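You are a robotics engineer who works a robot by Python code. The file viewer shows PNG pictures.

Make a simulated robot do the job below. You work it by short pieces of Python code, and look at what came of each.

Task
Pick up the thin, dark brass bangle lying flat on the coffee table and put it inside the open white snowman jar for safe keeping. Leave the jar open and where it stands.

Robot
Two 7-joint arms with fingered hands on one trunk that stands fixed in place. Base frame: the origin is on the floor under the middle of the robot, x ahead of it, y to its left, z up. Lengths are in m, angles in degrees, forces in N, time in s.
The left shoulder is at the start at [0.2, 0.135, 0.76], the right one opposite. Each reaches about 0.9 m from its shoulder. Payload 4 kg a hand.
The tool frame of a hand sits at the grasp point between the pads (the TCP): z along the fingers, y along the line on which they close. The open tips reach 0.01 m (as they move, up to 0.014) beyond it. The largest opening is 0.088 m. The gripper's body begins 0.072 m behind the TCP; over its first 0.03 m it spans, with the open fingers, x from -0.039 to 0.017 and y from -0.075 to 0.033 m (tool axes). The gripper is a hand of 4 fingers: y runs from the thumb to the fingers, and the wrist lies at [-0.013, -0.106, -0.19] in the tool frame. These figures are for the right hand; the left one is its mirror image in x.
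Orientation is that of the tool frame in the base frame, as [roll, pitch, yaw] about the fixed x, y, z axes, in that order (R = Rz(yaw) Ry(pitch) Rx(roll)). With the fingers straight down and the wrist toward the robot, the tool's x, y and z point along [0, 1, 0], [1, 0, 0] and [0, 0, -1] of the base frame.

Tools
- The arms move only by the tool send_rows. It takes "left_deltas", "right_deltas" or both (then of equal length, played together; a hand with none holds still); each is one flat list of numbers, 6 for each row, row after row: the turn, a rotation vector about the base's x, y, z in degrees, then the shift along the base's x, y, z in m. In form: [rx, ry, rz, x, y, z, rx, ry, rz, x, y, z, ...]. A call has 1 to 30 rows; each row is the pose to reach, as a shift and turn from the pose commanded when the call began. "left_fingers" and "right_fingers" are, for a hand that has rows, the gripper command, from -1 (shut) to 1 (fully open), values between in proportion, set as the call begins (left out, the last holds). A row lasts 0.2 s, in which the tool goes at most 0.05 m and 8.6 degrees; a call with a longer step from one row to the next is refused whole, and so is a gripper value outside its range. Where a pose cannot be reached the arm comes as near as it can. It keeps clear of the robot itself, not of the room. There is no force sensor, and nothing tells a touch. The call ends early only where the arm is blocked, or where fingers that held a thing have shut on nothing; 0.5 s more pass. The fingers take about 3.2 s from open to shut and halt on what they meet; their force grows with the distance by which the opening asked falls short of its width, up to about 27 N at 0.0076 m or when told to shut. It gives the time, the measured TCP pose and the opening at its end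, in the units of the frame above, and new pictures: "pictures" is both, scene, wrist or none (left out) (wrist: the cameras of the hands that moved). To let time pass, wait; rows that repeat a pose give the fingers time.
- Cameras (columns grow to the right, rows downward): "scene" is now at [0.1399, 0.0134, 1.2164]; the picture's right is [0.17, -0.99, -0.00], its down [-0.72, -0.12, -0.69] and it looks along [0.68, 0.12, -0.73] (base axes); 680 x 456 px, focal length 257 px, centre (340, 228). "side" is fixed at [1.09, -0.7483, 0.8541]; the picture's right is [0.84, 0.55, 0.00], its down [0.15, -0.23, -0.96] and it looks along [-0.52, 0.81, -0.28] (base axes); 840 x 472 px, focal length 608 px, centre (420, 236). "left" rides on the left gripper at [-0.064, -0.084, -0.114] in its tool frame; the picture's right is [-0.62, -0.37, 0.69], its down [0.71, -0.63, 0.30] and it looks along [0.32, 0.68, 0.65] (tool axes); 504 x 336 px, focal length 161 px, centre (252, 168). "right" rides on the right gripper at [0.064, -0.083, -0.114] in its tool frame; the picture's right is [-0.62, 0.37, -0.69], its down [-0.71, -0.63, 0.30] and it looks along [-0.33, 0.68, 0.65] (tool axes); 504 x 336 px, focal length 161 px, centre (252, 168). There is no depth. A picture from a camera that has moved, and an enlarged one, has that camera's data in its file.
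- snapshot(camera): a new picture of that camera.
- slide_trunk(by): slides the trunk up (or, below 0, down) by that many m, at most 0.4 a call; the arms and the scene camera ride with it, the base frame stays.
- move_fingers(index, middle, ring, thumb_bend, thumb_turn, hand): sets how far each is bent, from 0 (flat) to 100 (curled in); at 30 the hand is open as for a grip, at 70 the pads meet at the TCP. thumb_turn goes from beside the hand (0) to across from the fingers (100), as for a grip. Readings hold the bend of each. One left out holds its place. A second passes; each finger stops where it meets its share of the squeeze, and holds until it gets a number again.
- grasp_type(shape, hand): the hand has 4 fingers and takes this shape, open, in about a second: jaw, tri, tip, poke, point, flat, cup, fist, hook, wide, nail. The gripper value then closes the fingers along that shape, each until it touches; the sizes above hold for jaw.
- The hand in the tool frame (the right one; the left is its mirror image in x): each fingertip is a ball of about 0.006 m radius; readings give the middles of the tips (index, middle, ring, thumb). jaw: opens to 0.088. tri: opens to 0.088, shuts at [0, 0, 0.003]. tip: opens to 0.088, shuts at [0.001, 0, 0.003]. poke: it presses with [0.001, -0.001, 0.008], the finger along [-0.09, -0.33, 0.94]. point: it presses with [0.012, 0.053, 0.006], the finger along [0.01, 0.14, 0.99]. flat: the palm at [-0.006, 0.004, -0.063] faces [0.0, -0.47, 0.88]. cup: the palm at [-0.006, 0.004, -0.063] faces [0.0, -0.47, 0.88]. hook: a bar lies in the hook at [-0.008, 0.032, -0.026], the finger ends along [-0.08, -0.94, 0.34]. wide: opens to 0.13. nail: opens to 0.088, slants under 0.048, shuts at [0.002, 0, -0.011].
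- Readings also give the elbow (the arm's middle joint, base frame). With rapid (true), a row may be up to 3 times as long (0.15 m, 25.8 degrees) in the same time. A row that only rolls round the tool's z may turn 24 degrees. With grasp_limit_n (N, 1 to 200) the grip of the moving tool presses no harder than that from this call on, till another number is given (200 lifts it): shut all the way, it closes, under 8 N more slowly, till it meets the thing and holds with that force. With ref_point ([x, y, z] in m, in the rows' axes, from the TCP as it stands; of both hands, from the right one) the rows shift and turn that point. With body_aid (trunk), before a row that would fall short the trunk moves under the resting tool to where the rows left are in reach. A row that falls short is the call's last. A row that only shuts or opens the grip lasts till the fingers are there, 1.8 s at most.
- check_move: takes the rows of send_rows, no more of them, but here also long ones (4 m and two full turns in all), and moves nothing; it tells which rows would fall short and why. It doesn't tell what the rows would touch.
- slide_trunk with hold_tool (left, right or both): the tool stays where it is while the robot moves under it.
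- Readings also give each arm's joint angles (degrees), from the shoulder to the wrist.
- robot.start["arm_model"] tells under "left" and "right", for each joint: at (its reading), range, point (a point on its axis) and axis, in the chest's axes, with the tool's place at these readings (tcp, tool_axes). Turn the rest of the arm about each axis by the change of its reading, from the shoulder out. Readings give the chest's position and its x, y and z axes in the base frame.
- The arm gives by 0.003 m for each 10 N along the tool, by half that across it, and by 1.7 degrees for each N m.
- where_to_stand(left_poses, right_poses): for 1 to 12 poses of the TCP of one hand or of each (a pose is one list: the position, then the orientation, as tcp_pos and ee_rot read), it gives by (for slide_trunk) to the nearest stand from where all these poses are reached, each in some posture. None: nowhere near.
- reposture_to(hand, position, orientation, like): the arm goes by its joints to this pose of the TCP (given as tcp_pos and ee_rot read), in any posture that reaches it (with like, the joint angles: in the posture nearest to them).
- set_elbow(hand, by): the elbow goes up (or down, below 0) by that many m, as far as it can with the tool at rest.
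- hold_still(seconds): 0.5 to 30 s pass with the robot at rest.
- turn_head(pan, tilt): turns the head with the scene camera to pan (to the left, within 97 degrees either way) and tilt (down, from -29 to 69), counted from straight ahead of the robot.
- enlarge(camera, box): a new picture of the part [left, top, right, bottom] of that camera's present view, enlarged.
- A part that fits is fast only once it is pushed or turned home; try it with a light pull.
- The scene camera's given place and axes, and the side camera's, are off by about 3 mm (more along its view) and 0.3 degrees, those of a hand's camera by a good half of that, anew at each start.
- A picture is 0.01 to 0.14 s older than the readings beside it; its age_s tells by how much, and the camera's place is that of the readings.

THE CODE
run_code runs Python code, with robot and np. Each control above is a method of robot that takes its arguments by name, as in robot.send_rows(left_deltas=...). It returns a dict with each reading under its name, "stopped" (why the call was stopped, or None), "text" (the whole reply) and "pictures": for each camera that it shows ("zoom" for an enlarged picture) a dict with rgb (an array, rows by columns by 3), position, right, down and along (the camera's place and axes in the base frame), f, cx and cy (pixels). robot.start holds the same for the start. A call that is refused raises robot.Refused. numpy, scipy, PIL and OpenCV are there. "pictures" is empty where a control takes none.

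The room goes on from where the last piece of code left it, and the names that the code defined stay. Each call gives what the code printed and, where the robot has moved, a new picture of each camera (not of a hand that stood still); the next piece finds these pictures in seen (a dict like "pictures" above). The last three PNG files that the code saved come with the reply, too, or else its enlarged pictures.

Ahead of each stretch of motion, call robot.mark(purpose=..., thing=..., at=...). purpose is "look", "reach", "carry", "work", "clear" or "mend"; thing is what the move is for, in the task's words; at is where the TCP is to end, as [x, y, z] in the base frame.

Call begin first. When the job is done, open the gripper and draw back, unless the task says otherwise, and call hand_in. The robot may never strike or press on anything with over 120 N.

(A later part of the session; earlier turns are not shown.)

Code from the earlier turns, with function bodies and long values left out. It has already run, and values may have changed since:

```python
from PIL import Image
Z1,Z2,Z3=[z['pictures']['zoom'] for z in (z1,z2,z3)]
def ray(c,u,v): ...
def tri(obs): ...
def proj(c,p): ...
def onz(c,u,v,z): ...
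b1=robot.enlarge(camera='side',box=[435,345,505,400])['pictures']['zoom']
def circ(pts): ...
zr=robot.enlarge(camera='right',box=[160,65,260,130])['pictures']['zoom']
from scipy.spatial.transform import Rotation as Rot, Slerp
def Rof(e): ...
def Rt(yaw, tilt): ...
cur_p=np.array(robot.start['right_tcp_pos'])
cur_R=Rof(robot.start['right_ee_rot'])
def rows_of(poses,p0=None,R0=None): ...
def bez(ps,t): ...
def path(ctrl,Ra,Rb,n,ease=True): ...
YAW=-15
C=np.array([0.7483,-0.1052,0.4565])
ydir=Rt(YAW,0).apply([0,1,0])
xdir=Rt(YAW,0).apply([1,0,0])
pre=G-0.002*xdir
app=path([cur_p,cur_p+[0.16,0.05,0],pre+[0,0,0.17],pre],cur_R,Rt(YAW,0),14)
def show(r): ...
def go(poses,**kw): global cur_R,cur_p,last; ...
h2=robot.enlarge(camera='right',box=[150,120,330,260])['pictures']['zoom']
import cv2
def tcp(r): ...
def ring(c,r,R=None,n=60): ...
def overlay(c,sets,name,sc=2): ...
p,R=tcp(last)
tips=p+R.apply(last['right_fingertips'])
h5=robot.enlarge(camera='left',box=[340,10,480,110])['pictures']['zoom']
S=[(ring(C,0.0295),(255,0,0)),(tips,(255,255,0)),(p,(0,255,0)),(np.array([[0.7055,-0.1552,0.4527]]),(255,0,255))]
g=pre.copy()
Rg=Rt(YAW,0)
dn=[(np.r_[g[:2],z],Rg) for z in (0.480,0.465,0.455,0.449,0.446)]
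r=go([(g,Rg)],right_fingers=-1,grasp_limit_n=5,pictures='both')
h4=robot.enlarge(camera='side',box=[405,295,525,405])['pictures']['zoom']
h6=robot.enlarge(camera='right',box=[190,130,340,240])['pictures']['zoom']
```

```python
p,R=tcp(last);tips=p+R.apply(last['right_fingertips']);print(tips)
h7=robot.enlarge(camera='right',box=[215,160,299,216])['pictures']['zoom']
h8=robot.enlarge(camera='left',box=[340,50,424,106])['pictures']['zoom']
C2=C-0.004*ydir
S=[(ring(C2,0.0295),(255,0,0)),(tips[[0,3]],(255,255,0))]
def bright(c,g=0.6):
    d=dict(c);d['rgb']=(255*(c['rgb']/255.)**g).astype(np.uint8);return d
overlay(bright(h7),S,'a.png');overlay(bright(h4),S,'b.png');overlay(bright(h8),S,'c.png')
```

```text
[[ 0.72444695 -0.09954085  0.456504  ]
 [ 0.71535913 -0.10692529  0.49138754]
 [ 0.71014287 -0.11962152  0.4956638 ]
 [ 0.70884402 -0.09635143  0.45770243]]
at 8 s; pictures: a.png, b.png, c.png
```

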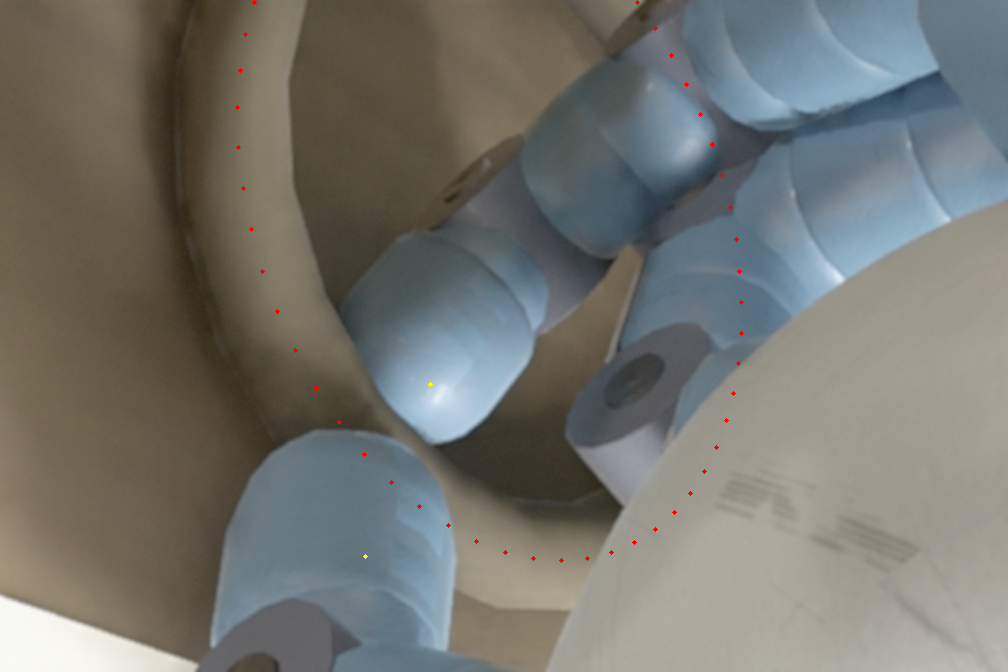

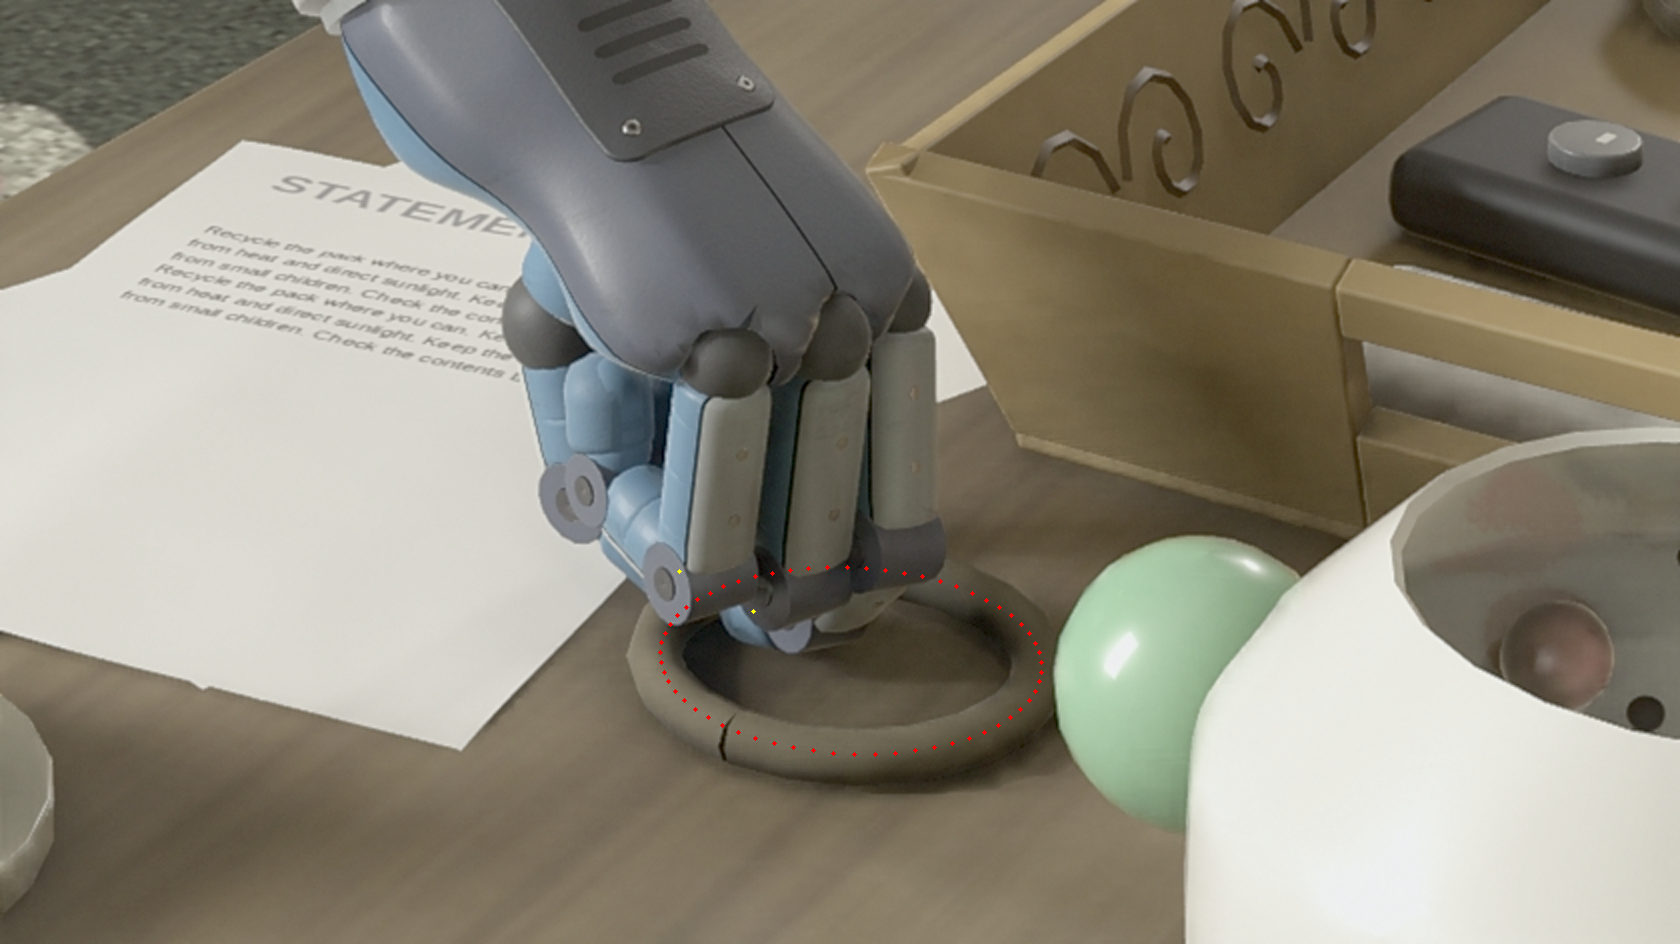

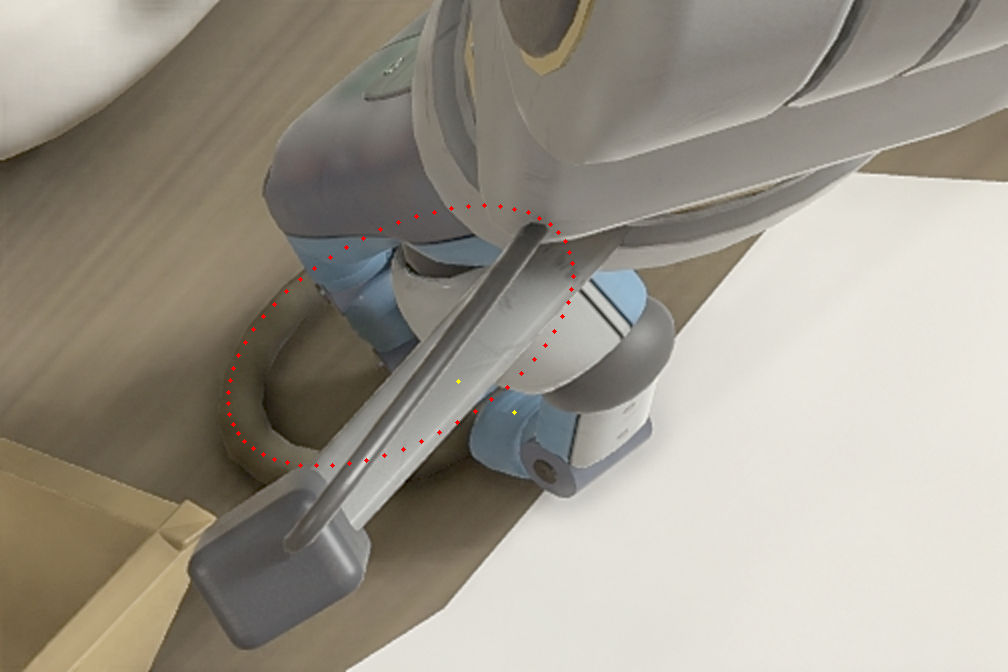

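```python
robot.mark(purpose='carry',thing='brass bangle',at=[0.888,-0.154,0.525])
up=[(g+[0,0,0.008*i],Rg) for i in range(1,7)]
r=go(up,pictures='both')
h4=robot.enlarge(camera='side',box=[405,285,525,395])['pictures']['zoom']
h6=robot.enlarge(camera='right',box=[190,130,340,240])['pictures']['zoom']
```

```text
None {'time_s': 9.5, 'right_tcp_pos': [0.7192, -0.0999, 0.4934], 'right_ee_rot': [-179.9, 0.0, 74.8], 'right_grip_width': 0.0011, 'right_shape': 'nail', 'right_bend': [76.0, 100.0, 100.0, 50.0, 100.0], 'right_fingertips': [[0.0037, 0.0042, -0.0103], [-0.0075, -0.0018, -0.0485], [-0.0197, -0.0041, -0.0535], [0.0014, -0.0118, -0.0114]], 'right_joint angles': [3.6, 48.5, 12.9, 116.2, 45.2, -28.3, -31.0], 'right_elbow': [0.4938, -0.1453, 0.9713], "right joints allow a turn about the tool's z of": [320.0, -230.0], 'chest position': [0.2002, 0.0006, 0.7646]}
at 10 s; pictures: scene, right, side, 035_zoom.png, 036_zoom.png
```

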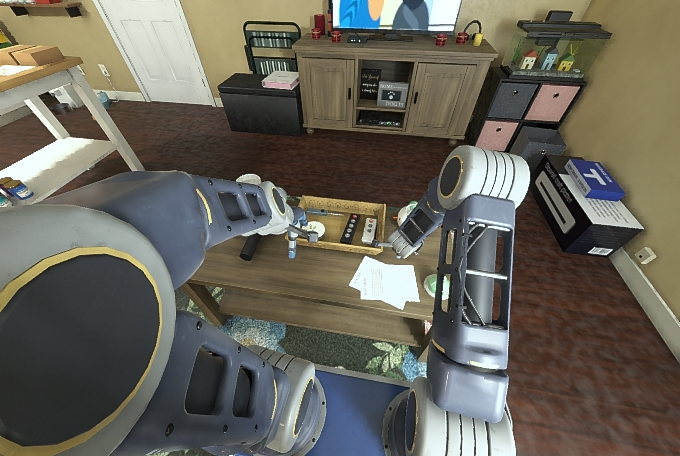

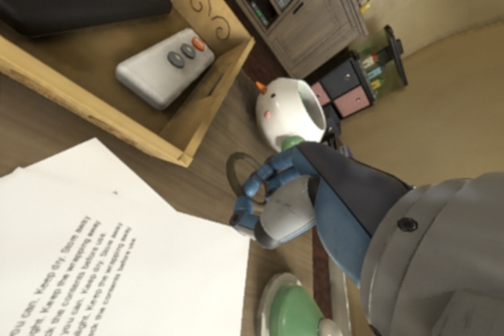

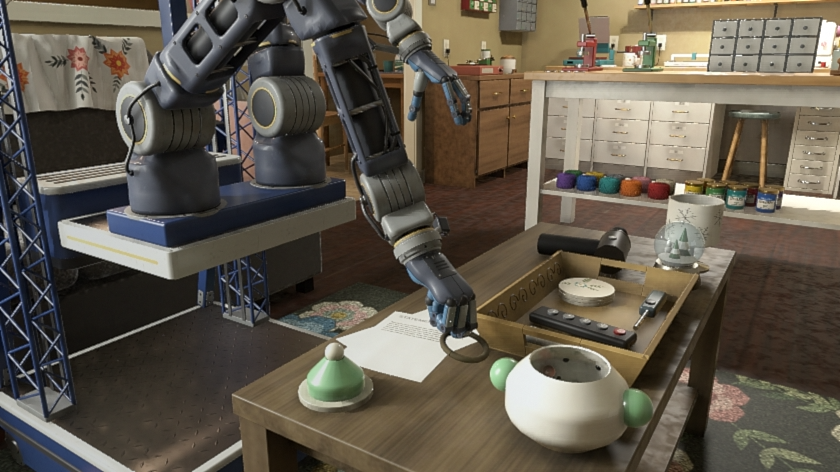

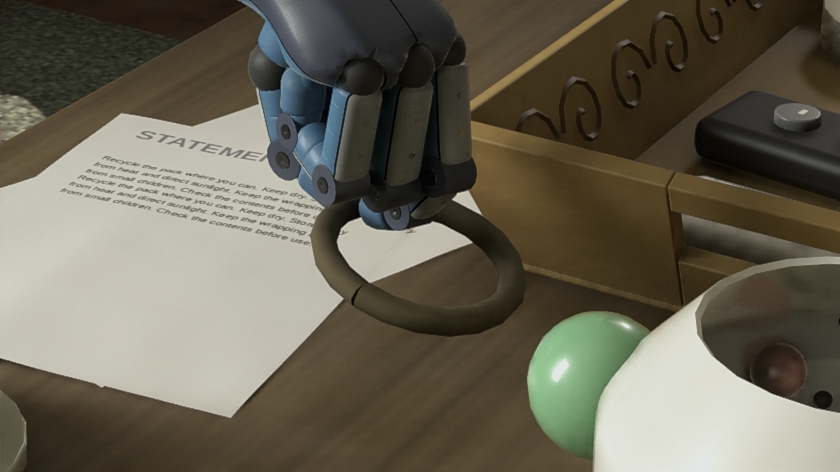

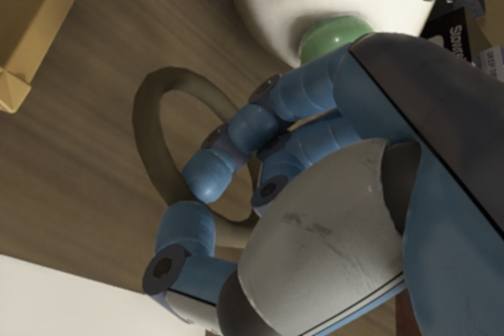

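```python
from scipy.optimize import least_squares
def fitring(obs,p,R,x0):
    def model(x,n=720): return p+R.apply(ring(x[:3],0.0295,Rot.from_euler('xy',x[3:5],degrees=True),n))
    def res(x):
        m=model(x);o=[]
        for c,pts in obs:
            for u,v in pts:
                a,d=ray(c,u,v);o.append(np.linalg.norm(np.cross(m-a,d),axis=1).min()*1000)
        return o
    s=least_squares(res,x0,x_scale=[.001,.001,.001,2,2],diff_step=None)
    return s.x,np.round(s.fun,1),model(s.x,60)
p,R=tcp(last)
x,e,m=fitring([(h4,[(324,240),(333,268),(358,295),(400,313),(450,322),(492,312),(511,280),(498,245),(465,220),(340,212)]),(h6,[(168,79),(149,97),(147,130),(160,170),(178,197),(205,92),(228,112),(228,233)])],p,R,[0.002,0.024,0.0,20,0])
print(x,e);xr=x
overlay(bright(h4),[(m,(255,0,0))],'a.png');overlay(bright(h6),[(m,(255,0,0))],'b.png')
def tl(q): return R.inv().apply(q-p).round(4)
def onx(c,u,v,xt):
    o,d=ray(c,u,v);o=R.inv().apply(o-p);d=R.inv().apply(d);return (o+d*(xt-o[0])/d[0]).round(4)
print('thumb IP (hand cam, x=+.01)',onx(h6,164,268,0.010),' side x=-.006',onx(h4,284,160,-0.006))
print('index DIP',onx(h6,217,138,0.010),onx(h4,396,213,-0.002))
print('index PIP',onx(h6,265,90,0.013),onx(h4,431,180,-0.001))
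print('ring PIP',onx(h4,322,185,-0.031),'ring DIP',onx(h4,287,131,-0.028))
print('middle DIP',onx(h6,268,191,-0.001))
print('thumb MCP',tl(tri([(h4,268,68),(h6,245,303)])[0]))
print('MCPs',onx(h4,361,76,-0.026),onx(h4,417,58,-0.009),onx(h4,450,50,0.008))
```

```text
[ 2.25097055e-03  2.15790504e-02 -2.08393506e-04  1.56771823e+01
 -1.45434990e+00] [0.1 0.1 0.5 0.2 0.1 0.2 0.1 0.5 0.2 0.1 0.3 0.2 0.2 0.4 0.1 0.3 0.4 0.8]
thumb IP (hand cam, x=+.01) [ 0.01   -0.0327 -0.0211]  side x=-.006 [-0.006  -0.0301 -0.0183]
index DIP [ 0.01    0.0156 -0.0133] [-0.002   0.0159 -0.0149]
index PIP [ 0.013   0.027  -0.0305] [-0.001   0.0293 -0.0302]
ring PIP [-0.031   0.0132 -0.0322] ring DIP [-0.028  -0.0054 -0.0427]
middle DIP [-0.001  -0.0017 -0.0319]
thumb MCP [ 0.0011 -0.0409 -0.0439]
MCPs [-0.026   0.0239 -0.069 ] [-0.009  0.03  -0.072] [ 0.008   0.0273 -0.0692]
at 10 s; pictures: a.png, b.png
```

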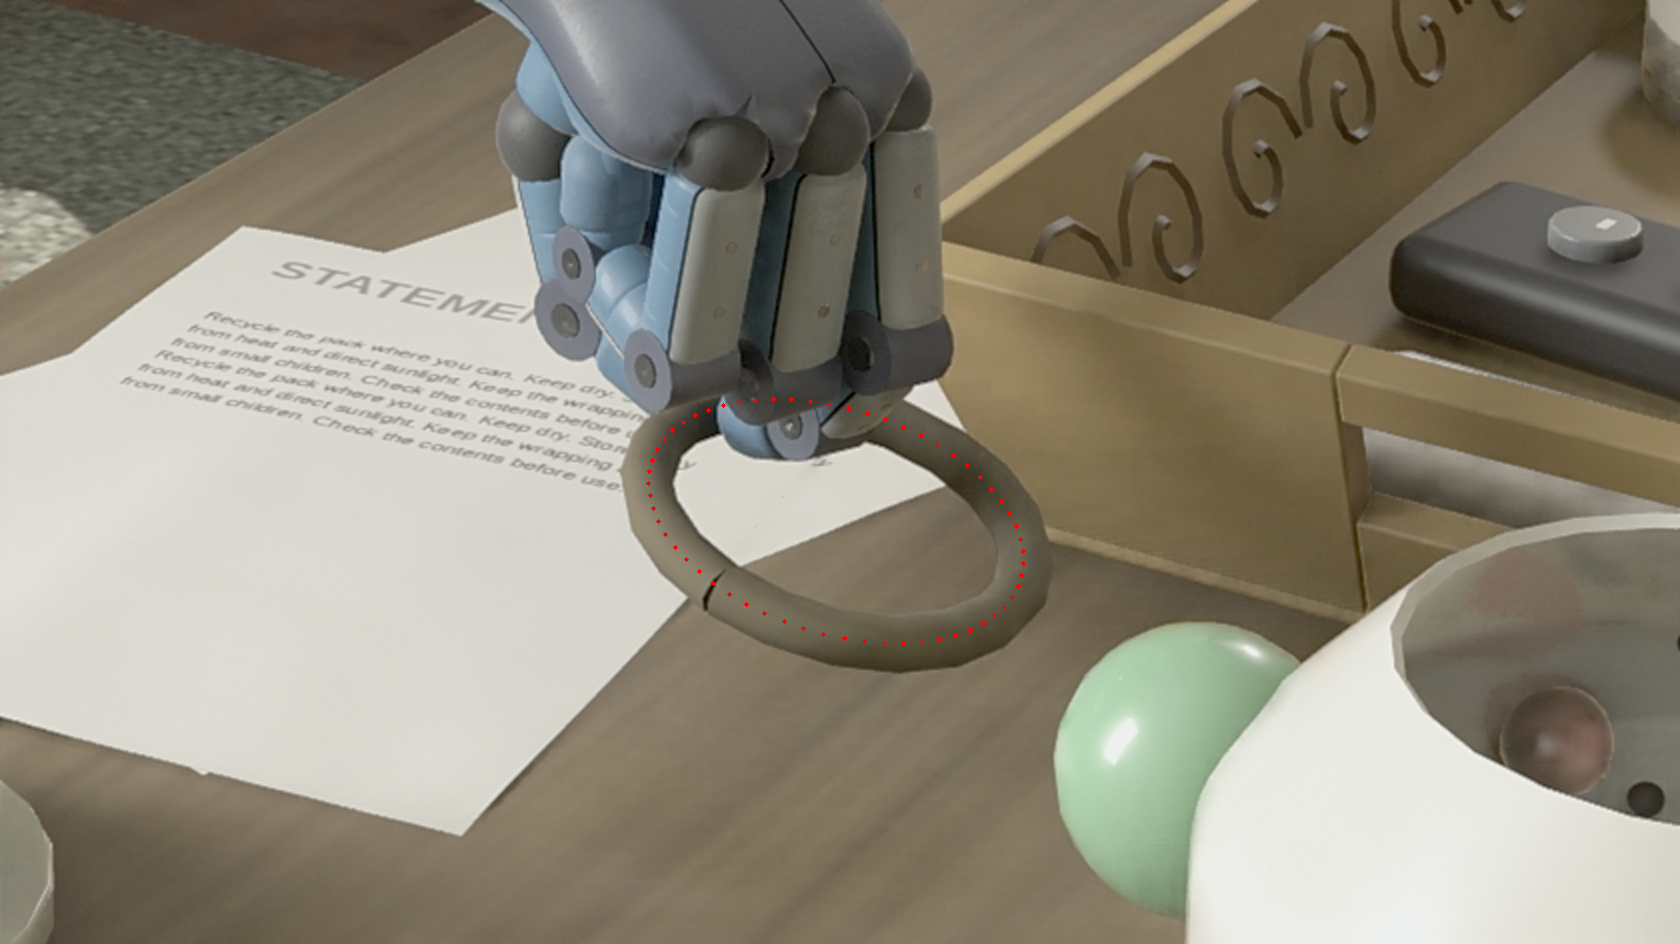

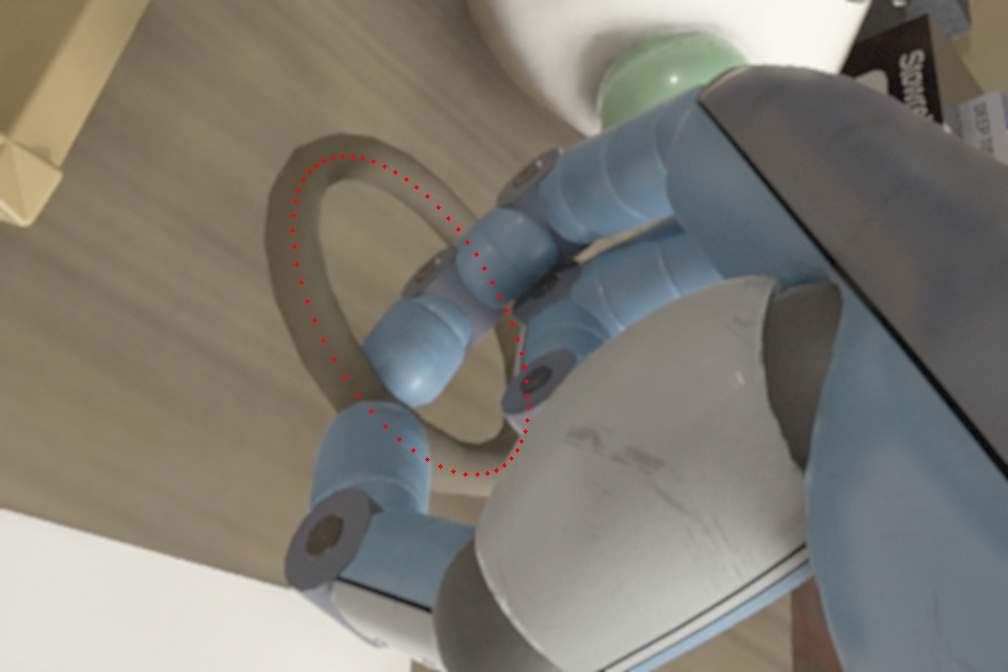

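```python
J=np.array([0.9005,-0.157]);ZM=0.537
def seg(a,b,ra,rb,n=6): return [(np.array(a)*(1-t)+np.array(b)*t,ra*(1-t)+rb*t) for t in np.linspace(0,1,n)]
def handmodel(op=0):
    s=[]
    s+=seg([.002,-.012-.004*op,-.0114],[.002,-.032-.003*op,-.020],.0075,.009)+seg([.002,-.032-.003*op,-.020],[.001,-.041,-.044],.009,.010)+seg([.001,-.041,-.044],[0,-.045,-.08],.010,.018)
    s+=seg([.003,.004+.012*op,-.0103],[.004,.016+.011*op,-.014],.0065,.007)+seg([.004,.016+.011*op,-.014],[.006,.028+.007*op,-.0305],.007,.0085)+seg([.006,.028+.007*op,-.0305],[.008,.028,-.069],.0085,.008)
    s+=seg([-.008,.018,-.03],[-.009,.03,-.072],.0085,.008)+seg([-.024,.014,-.032],[-.026,.024,-.069],.0085,.008)+seg([-.024,.014,-.032],[-.022,-.005,-.04],.0085,.007)
    return np.array([a for a,_ in s]),np.array([b for _,b in s])
prof=np.array([(0.0415,0.537),(0.054,0.522),(0.063,0.505),(0.063,0.487),(0.052,0.47),(0.035,0.458),(0,0.458)])
pf=np.concatenate([np.linspace(a,b,15) for a,b in zip(prof[:-1],prof[1:])])
def clr(pts,rad):
    rz=np.c_[np.linalg.norm(pts[:,:2]-J,axis=1),pts[:,2]]
    return (np.linalg.norm(rz[:,None]-pf[None],axis=2).min(1)-rad).min()
def ringT(x): return ring(x[:3],0.0295,Rot.from_euler('xy',x[3:5],degrees=True),36)
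H0,H1=handmodel(0),handmodel(1)
def clear(p,R,op=0):
    H=H1 if op else H0
    return clr(p+R.apply(H[0]),H[1]),clr(p+R.apply(ringT(xr)),0.0043)
for tilt in (15,20,25):
    R=Rt(YAW,tilt)
    for z in (0.57,0.555,0.545,0.535,0.525,0.52,0.515,0.51):
        best=max(((min(clear(np.r_[J,z]+a*ydir+b*xdir,R,z<0.53)),a,b) for a in np.arange(-.035,.005,.001) for b in np.arange(-.006,.007,.002)))
        print(tilt,z,np.round(best,4),'ring low',round(z+R.apply(ringT(xr))[:,2].min()-.004,3))
```

```text
15 0.57 [ 0.0208 -0.033  -0.002 ] ring low 0.546
15 0.555 [ 0.0109 -0.028  -0.002 ] ring low 0.531
15 0.545 [ 0.0076 -0.021  -0.002 ] ring low 0.521
15 0.535 [ 0.009 -0.016 -0.002] ring low 0.511
15 0.525 [ 0.0052 -0.011  -0.006 ] ring low 0.501
15 0.52 [ 0.0018 -0.01   -0.006 ] ring low 0.496
15 0.515 [-0.001 -0.008 -0.002] ring low 0.491
15 0.51 [-0.003 -0.007 -0.002] ring low 0.486
20 0.57 [ 0.0186 -0.032  -0.002 ] ring low 0.542
20 0.555 [ 0.0098 -0.026  -0.002 ] ring low 0.527
20 0.545 [ 0.0075 -0.02   -0.002 ] ring low 0.517
20 0.535 [ 0.0095 -0.015  -0.002 ] ring low 0.507
20 0.525 [ 0.0055 -0.015  -0.006 ] ring low 0.497
20 0.52 [ 0.0027 -0.013  -0.006 ] ring low 0.492
20 0.515 [-0.    -0.012 -0.002] ring low 0.487
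20 0.51 [-0.002 -0.009 -0.006] ring low 0.482
25 0.57 [ 0.0167 -0.031  -0.002 ] ring low 0.538
25 0.555 [ 0.0089 -0.023  -0.002 ] ring low 0.523
25 0.545 [ 0.0076 -0.019  -0.002 ] ring low 0.513
25 0.535 [ 0.01  -0.013 -0.002] ring low 0.503
25 0.525 [ 0.006 -0.018 -0.002] ring low 0.493
25 0.52 [ 0.0033 -0.017  -0.002 ] ring low 0.488
25 0.515 [ 0.0011 -0.015  -0.002 ] ring low 0.483
25 0.51 [-0.0017 -0.014  -0.002 ] ring low 0.478
at 10 s; pictures: none, as the robot has not moved
```

```python
Rj=Rt(YAW,25)
above=np.r_[J,0.574]-0.020*ydir-0.002*xdir
car=path([cur_p,cur_p+[0,0,0.11],above+[-0.05,0.015,0.06],above],cur_R,Rj,15)
for q,Rq in car: print(q.round(3),np.round(clear(q,Rq),3),round(float(np.linalg.norm(q+Rq.apply(ringT(xr))-[0.829,-0.162,0.505],axis=1).min()-0.025),3))
ck=robot.check_move(right_deltas=rows_of(car+[(above+[0.003,0,-0.05],Rj)]))['text'];print(ck)
if ck.startswith('every row') and min(min(clear(q,Rq)) for q,Rq in car)>0.008:
    r=go(car,pictures='both')
    h4=robot.enlarge(camera='side',box=[460,260,680,410])['pictures']['zoom']
    h6=robot.enlarge(camera='right',box=[170,120,350,250])['pictures']['zoom']
    h8=robot.enlarge(camera='left',box=[270,0,390,80])['pictures']['zoom']
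```

```text
[ 0.72  -0.1    0.502] [0.094 0.072] 0.053
[ 0.721 -0.1    0.514] [0.096 0.071] 0.051
[ 0.724 -0.101  0.528] [0.098 0.07 ] 0.05
[ 0.729 -0.103  0.545] [0.099 0.069] 0.049
[ 0.738 -0.106  0.561] [0.099 0.068] 0.049
[ 0.75  -0.11   0.576] [0.098 0.064] 0.05
[ 0.765 -0.115  0.589] [0.093 0.058] 0.051
[ 0.783 -0.122  0.599] [0.087 0.05 ] 0.053
[ 0.803 -0.128  0.603] [0.079 0.043] 0.056
[ 0.822 -0.135  0.604] [0.071 0.04 ] 0.06
[ 0.839 -0.141  0.601] [0.065 0.04 ] 0.063
[ 0.854 -0.146  0.595] [0.059 0.037] 0.066
[ 0.866 -0.149  0.588] [0.054 0.031] 0.067
[ 0.875 -0.152  0.58 ] [0.05  0.023] 0.066
[ 0.881 -0.154  0.574] [0.047 0.016] 0.065
every row is in reach
right fingertips at the last pose, as now bent (base frame): [[0.892, -0.153, 0.53], [0.899, -0.166, 0.567], [0.896, -0.18, 0.573], [0.878, -0.151, 0.538]]
stopped in row 15 (right hand): the held thing left the tool; the commanded pose is now the measured one {'time_s': 13.5, 'right_tcp_pos': [0.8821, -0.1543, 0.5717], 'right_ee_rot': [-155.2, 0.0, 74.9], 'right_grip_width': 0.0002, 'right_shape': 'nail', 'right_bend': [77.0, 98.0, 100.0, 50.0, 100.0], 'right_fingertips': [[0.0039, 0.0012, -0.0111], [-0.0068, -0.0023, -0.0467], [-0.0213, -0.0047, -0.0518], [0.002, -0.0087, -0.0124]], 'right_joint angles': [13.7, 71.7, 36.3, 41.6, 138.3, -63.2, -152.4], 'right_elbow': [0.5488, -0.1974, 0.8437], "right joints allow a turn about the tool's z of": [30.0, -20.0], 'chest position': [0.2003, 0.0006, 0.7642]}
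at 13 s; pictures: scene, right, side, 040_zoom.png, 041_zoom.png, 042_zoom.png
```

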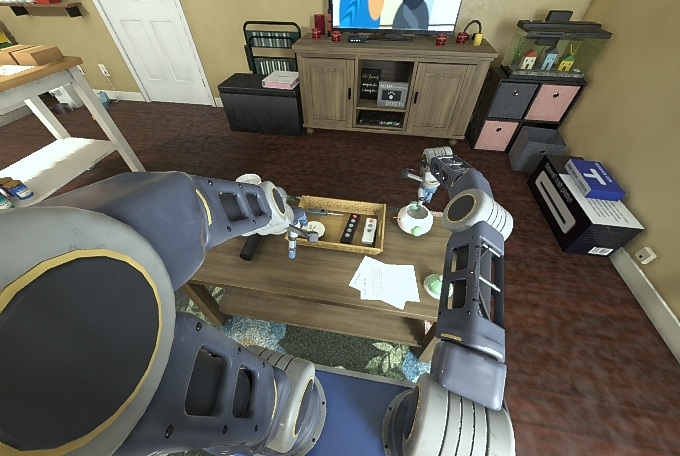

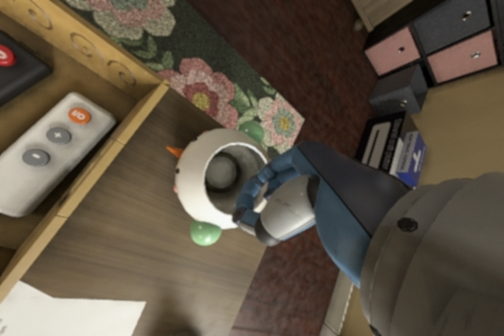

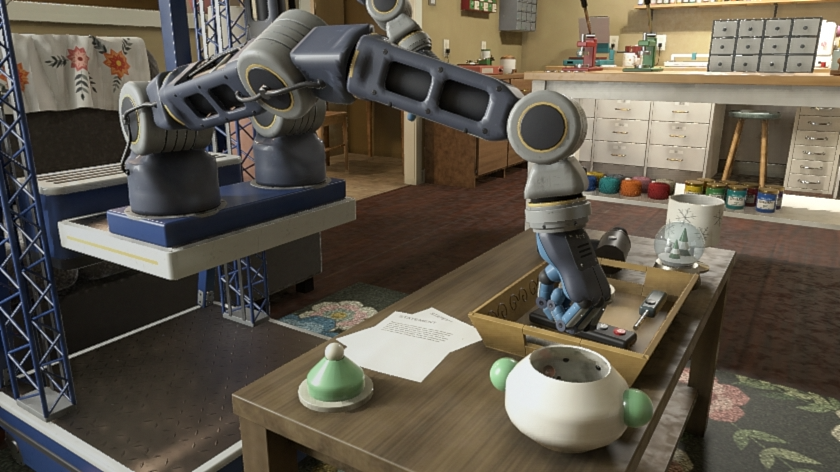

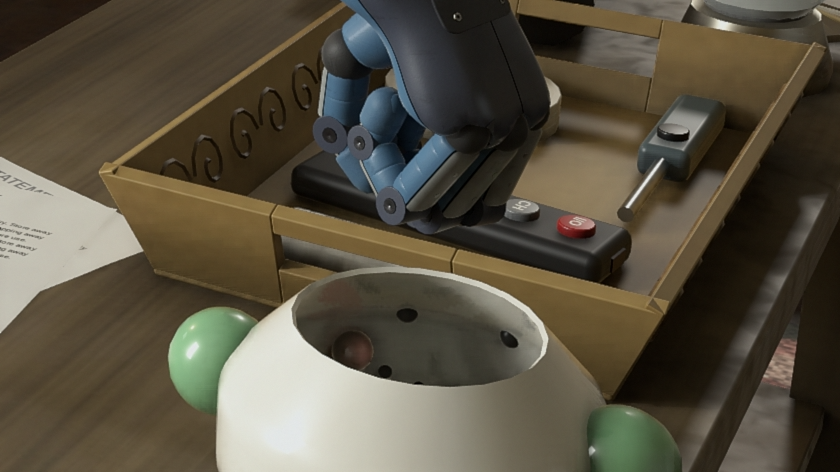

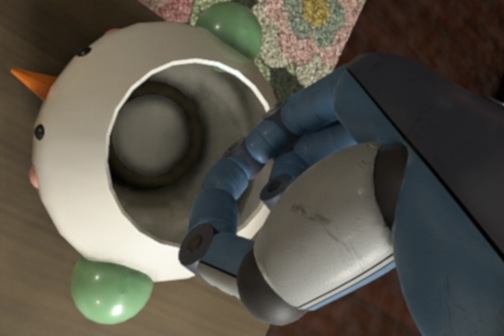

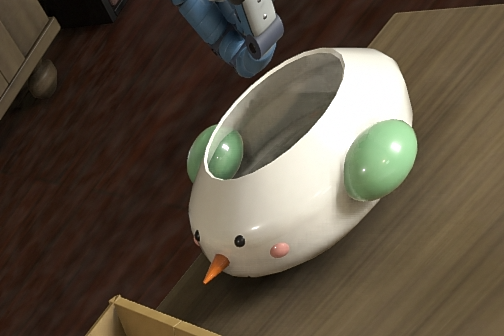

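```python
cur_p,cur_R=tcp(last)
k1=robot.enlarge(camera='right',box=[192,138,282,198])['pictures']['zoom']
k2=robot.enlarge(camera='side',box=[420,310,680,470])['pictures']['zoom']
overlay(bright(k1,0.5),[],'a.png')
overlay(bright(k1,0.5),[(ring(np.r_[J,0.462],0.0295),(255,0,0)),(ring(np.r_[J,ZM],0.0425),(0,255,0))],'b.png')
Image.fromarray(((k2['rgb'].astype(float)+Z1['rgb'])/2).astype(np.uint8)).save('c.png')
```

```text
at 13 s; pictures: a.png, b.png, c.png
```

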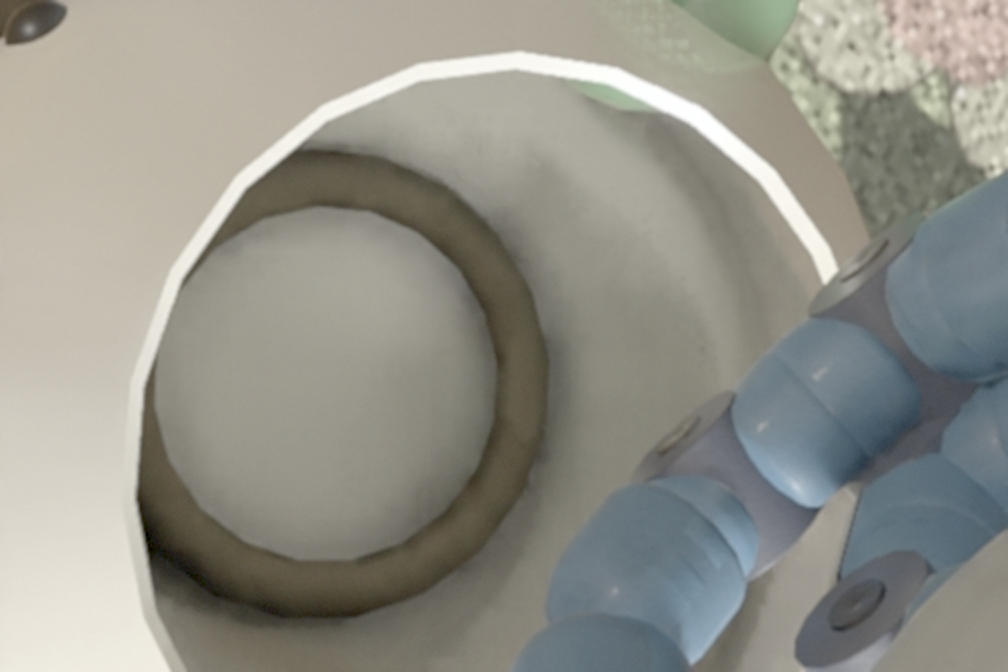

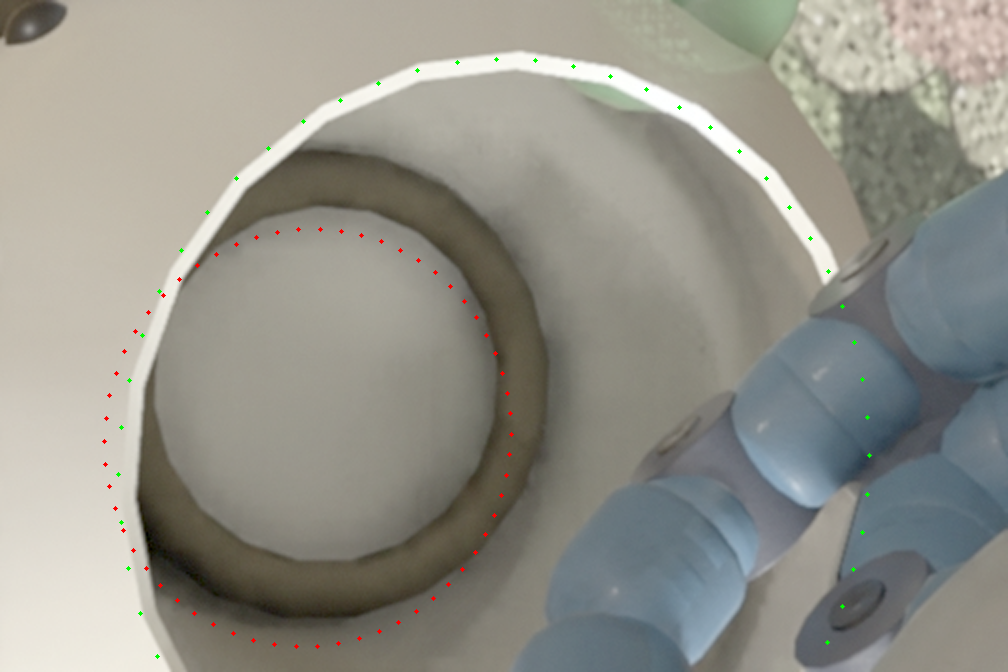

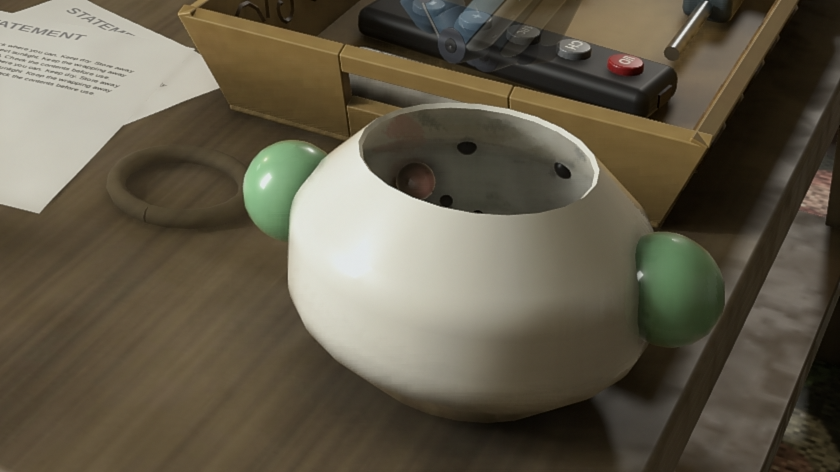

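```python
end=np.array([0.79,-0.20,0.70])
ret=path([cur_p,cur_p+[-0.005,0,0.08],end],cur_R,Rt(YAW,18),9)
ck=robot.check_move(right_deltas=rows_of(ret))['text'];print(ck)
if ck.startswith('every row'):
    robot.mark(purpose='clear',thing='snowman jar',at=[float(v) for v in end])
    r=go(ret,right_fingers=1,pictures='both')
    k2=robot.enlarge(camera='side',box=[420,310,680,470])['pictures']['zoom']
    u,v=proj(r['pictures']['right'],np.r_[J,0.52])[0]
    k1=robot.enlarge(camera='right',box=[int(u-60),int(v-40),int(u+60),int(v+40)])
```

```text
every row is in reach
right fingertips at the last pose, as now bent (base frame): [[0.794, -0.197, 0.711], [0.798, -0.209, 0.746], [0.795, -0.223, 0.752], [0.786, -0.197, 0.715]]
None {'time_s': 15.7, 'right_tcp_pos': [0.7899, -0.1982, 0.702], 'right_ee_rot': [-161.8, 0.1, 75.0], 'right_grip_width': 0.0837, 'right_shape': 'nail', 'right_bend': [33.0, 93.0, 95.0, 30.0, 97.0], 'right_fingertips': [[0.0, 0.0461, 0.0026], [-0.0066, -0.0027, -0.0399], [-0.0216, -0.0069, -0.0472], [-0.0004, -0.0503, 0.0009]], 'right_joint angles': [32.9, 44.3, 44.4, 79.8, 136.6, -52.7, -144.3], 'right_elbow': [0.4419, -0.2586, 1.0003], "right joints allow a turn about the tool's z of": [90.0, -30.0], 'chest position': [0.2013, -0.0003, 0.7654]}
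at 16 s; pictures: scene, right, side, 048_zoom.png, 049_zoom.png
```

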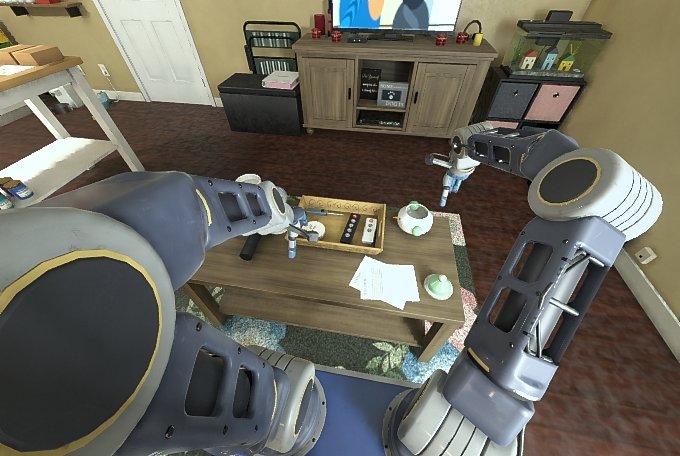

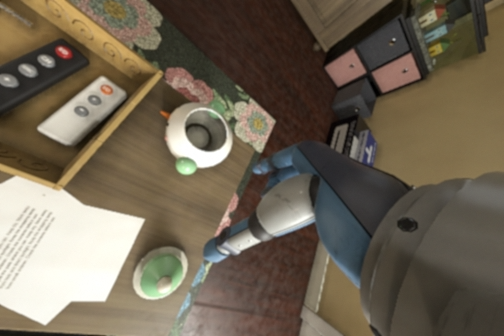

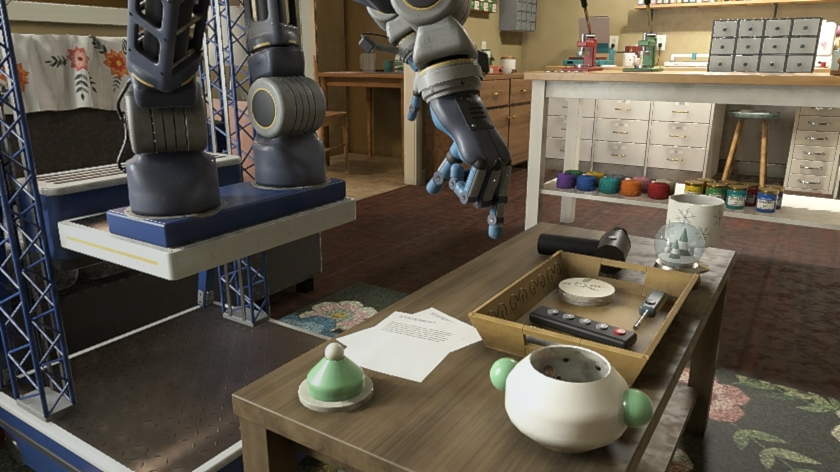

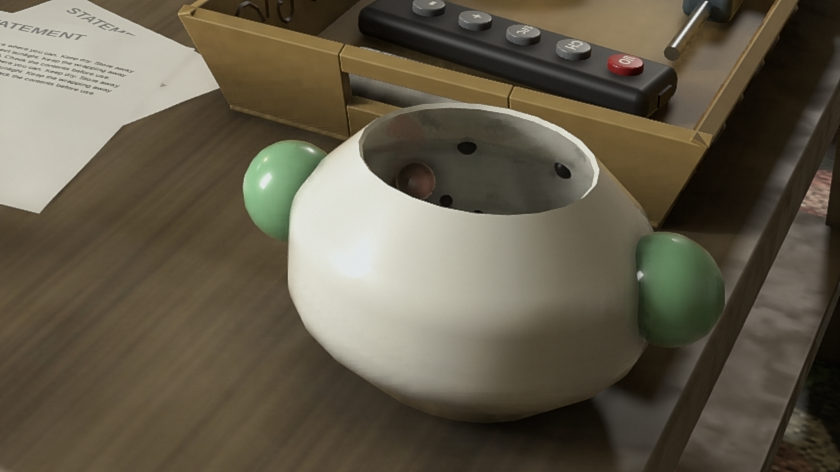

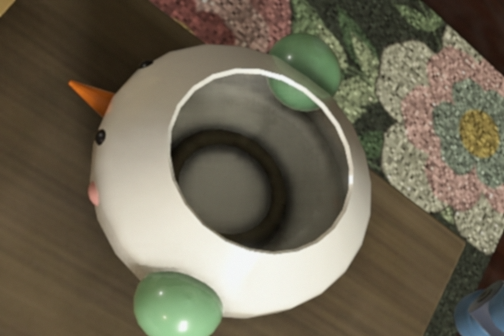

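Request:
hand_in()

```text
Handed in.
```

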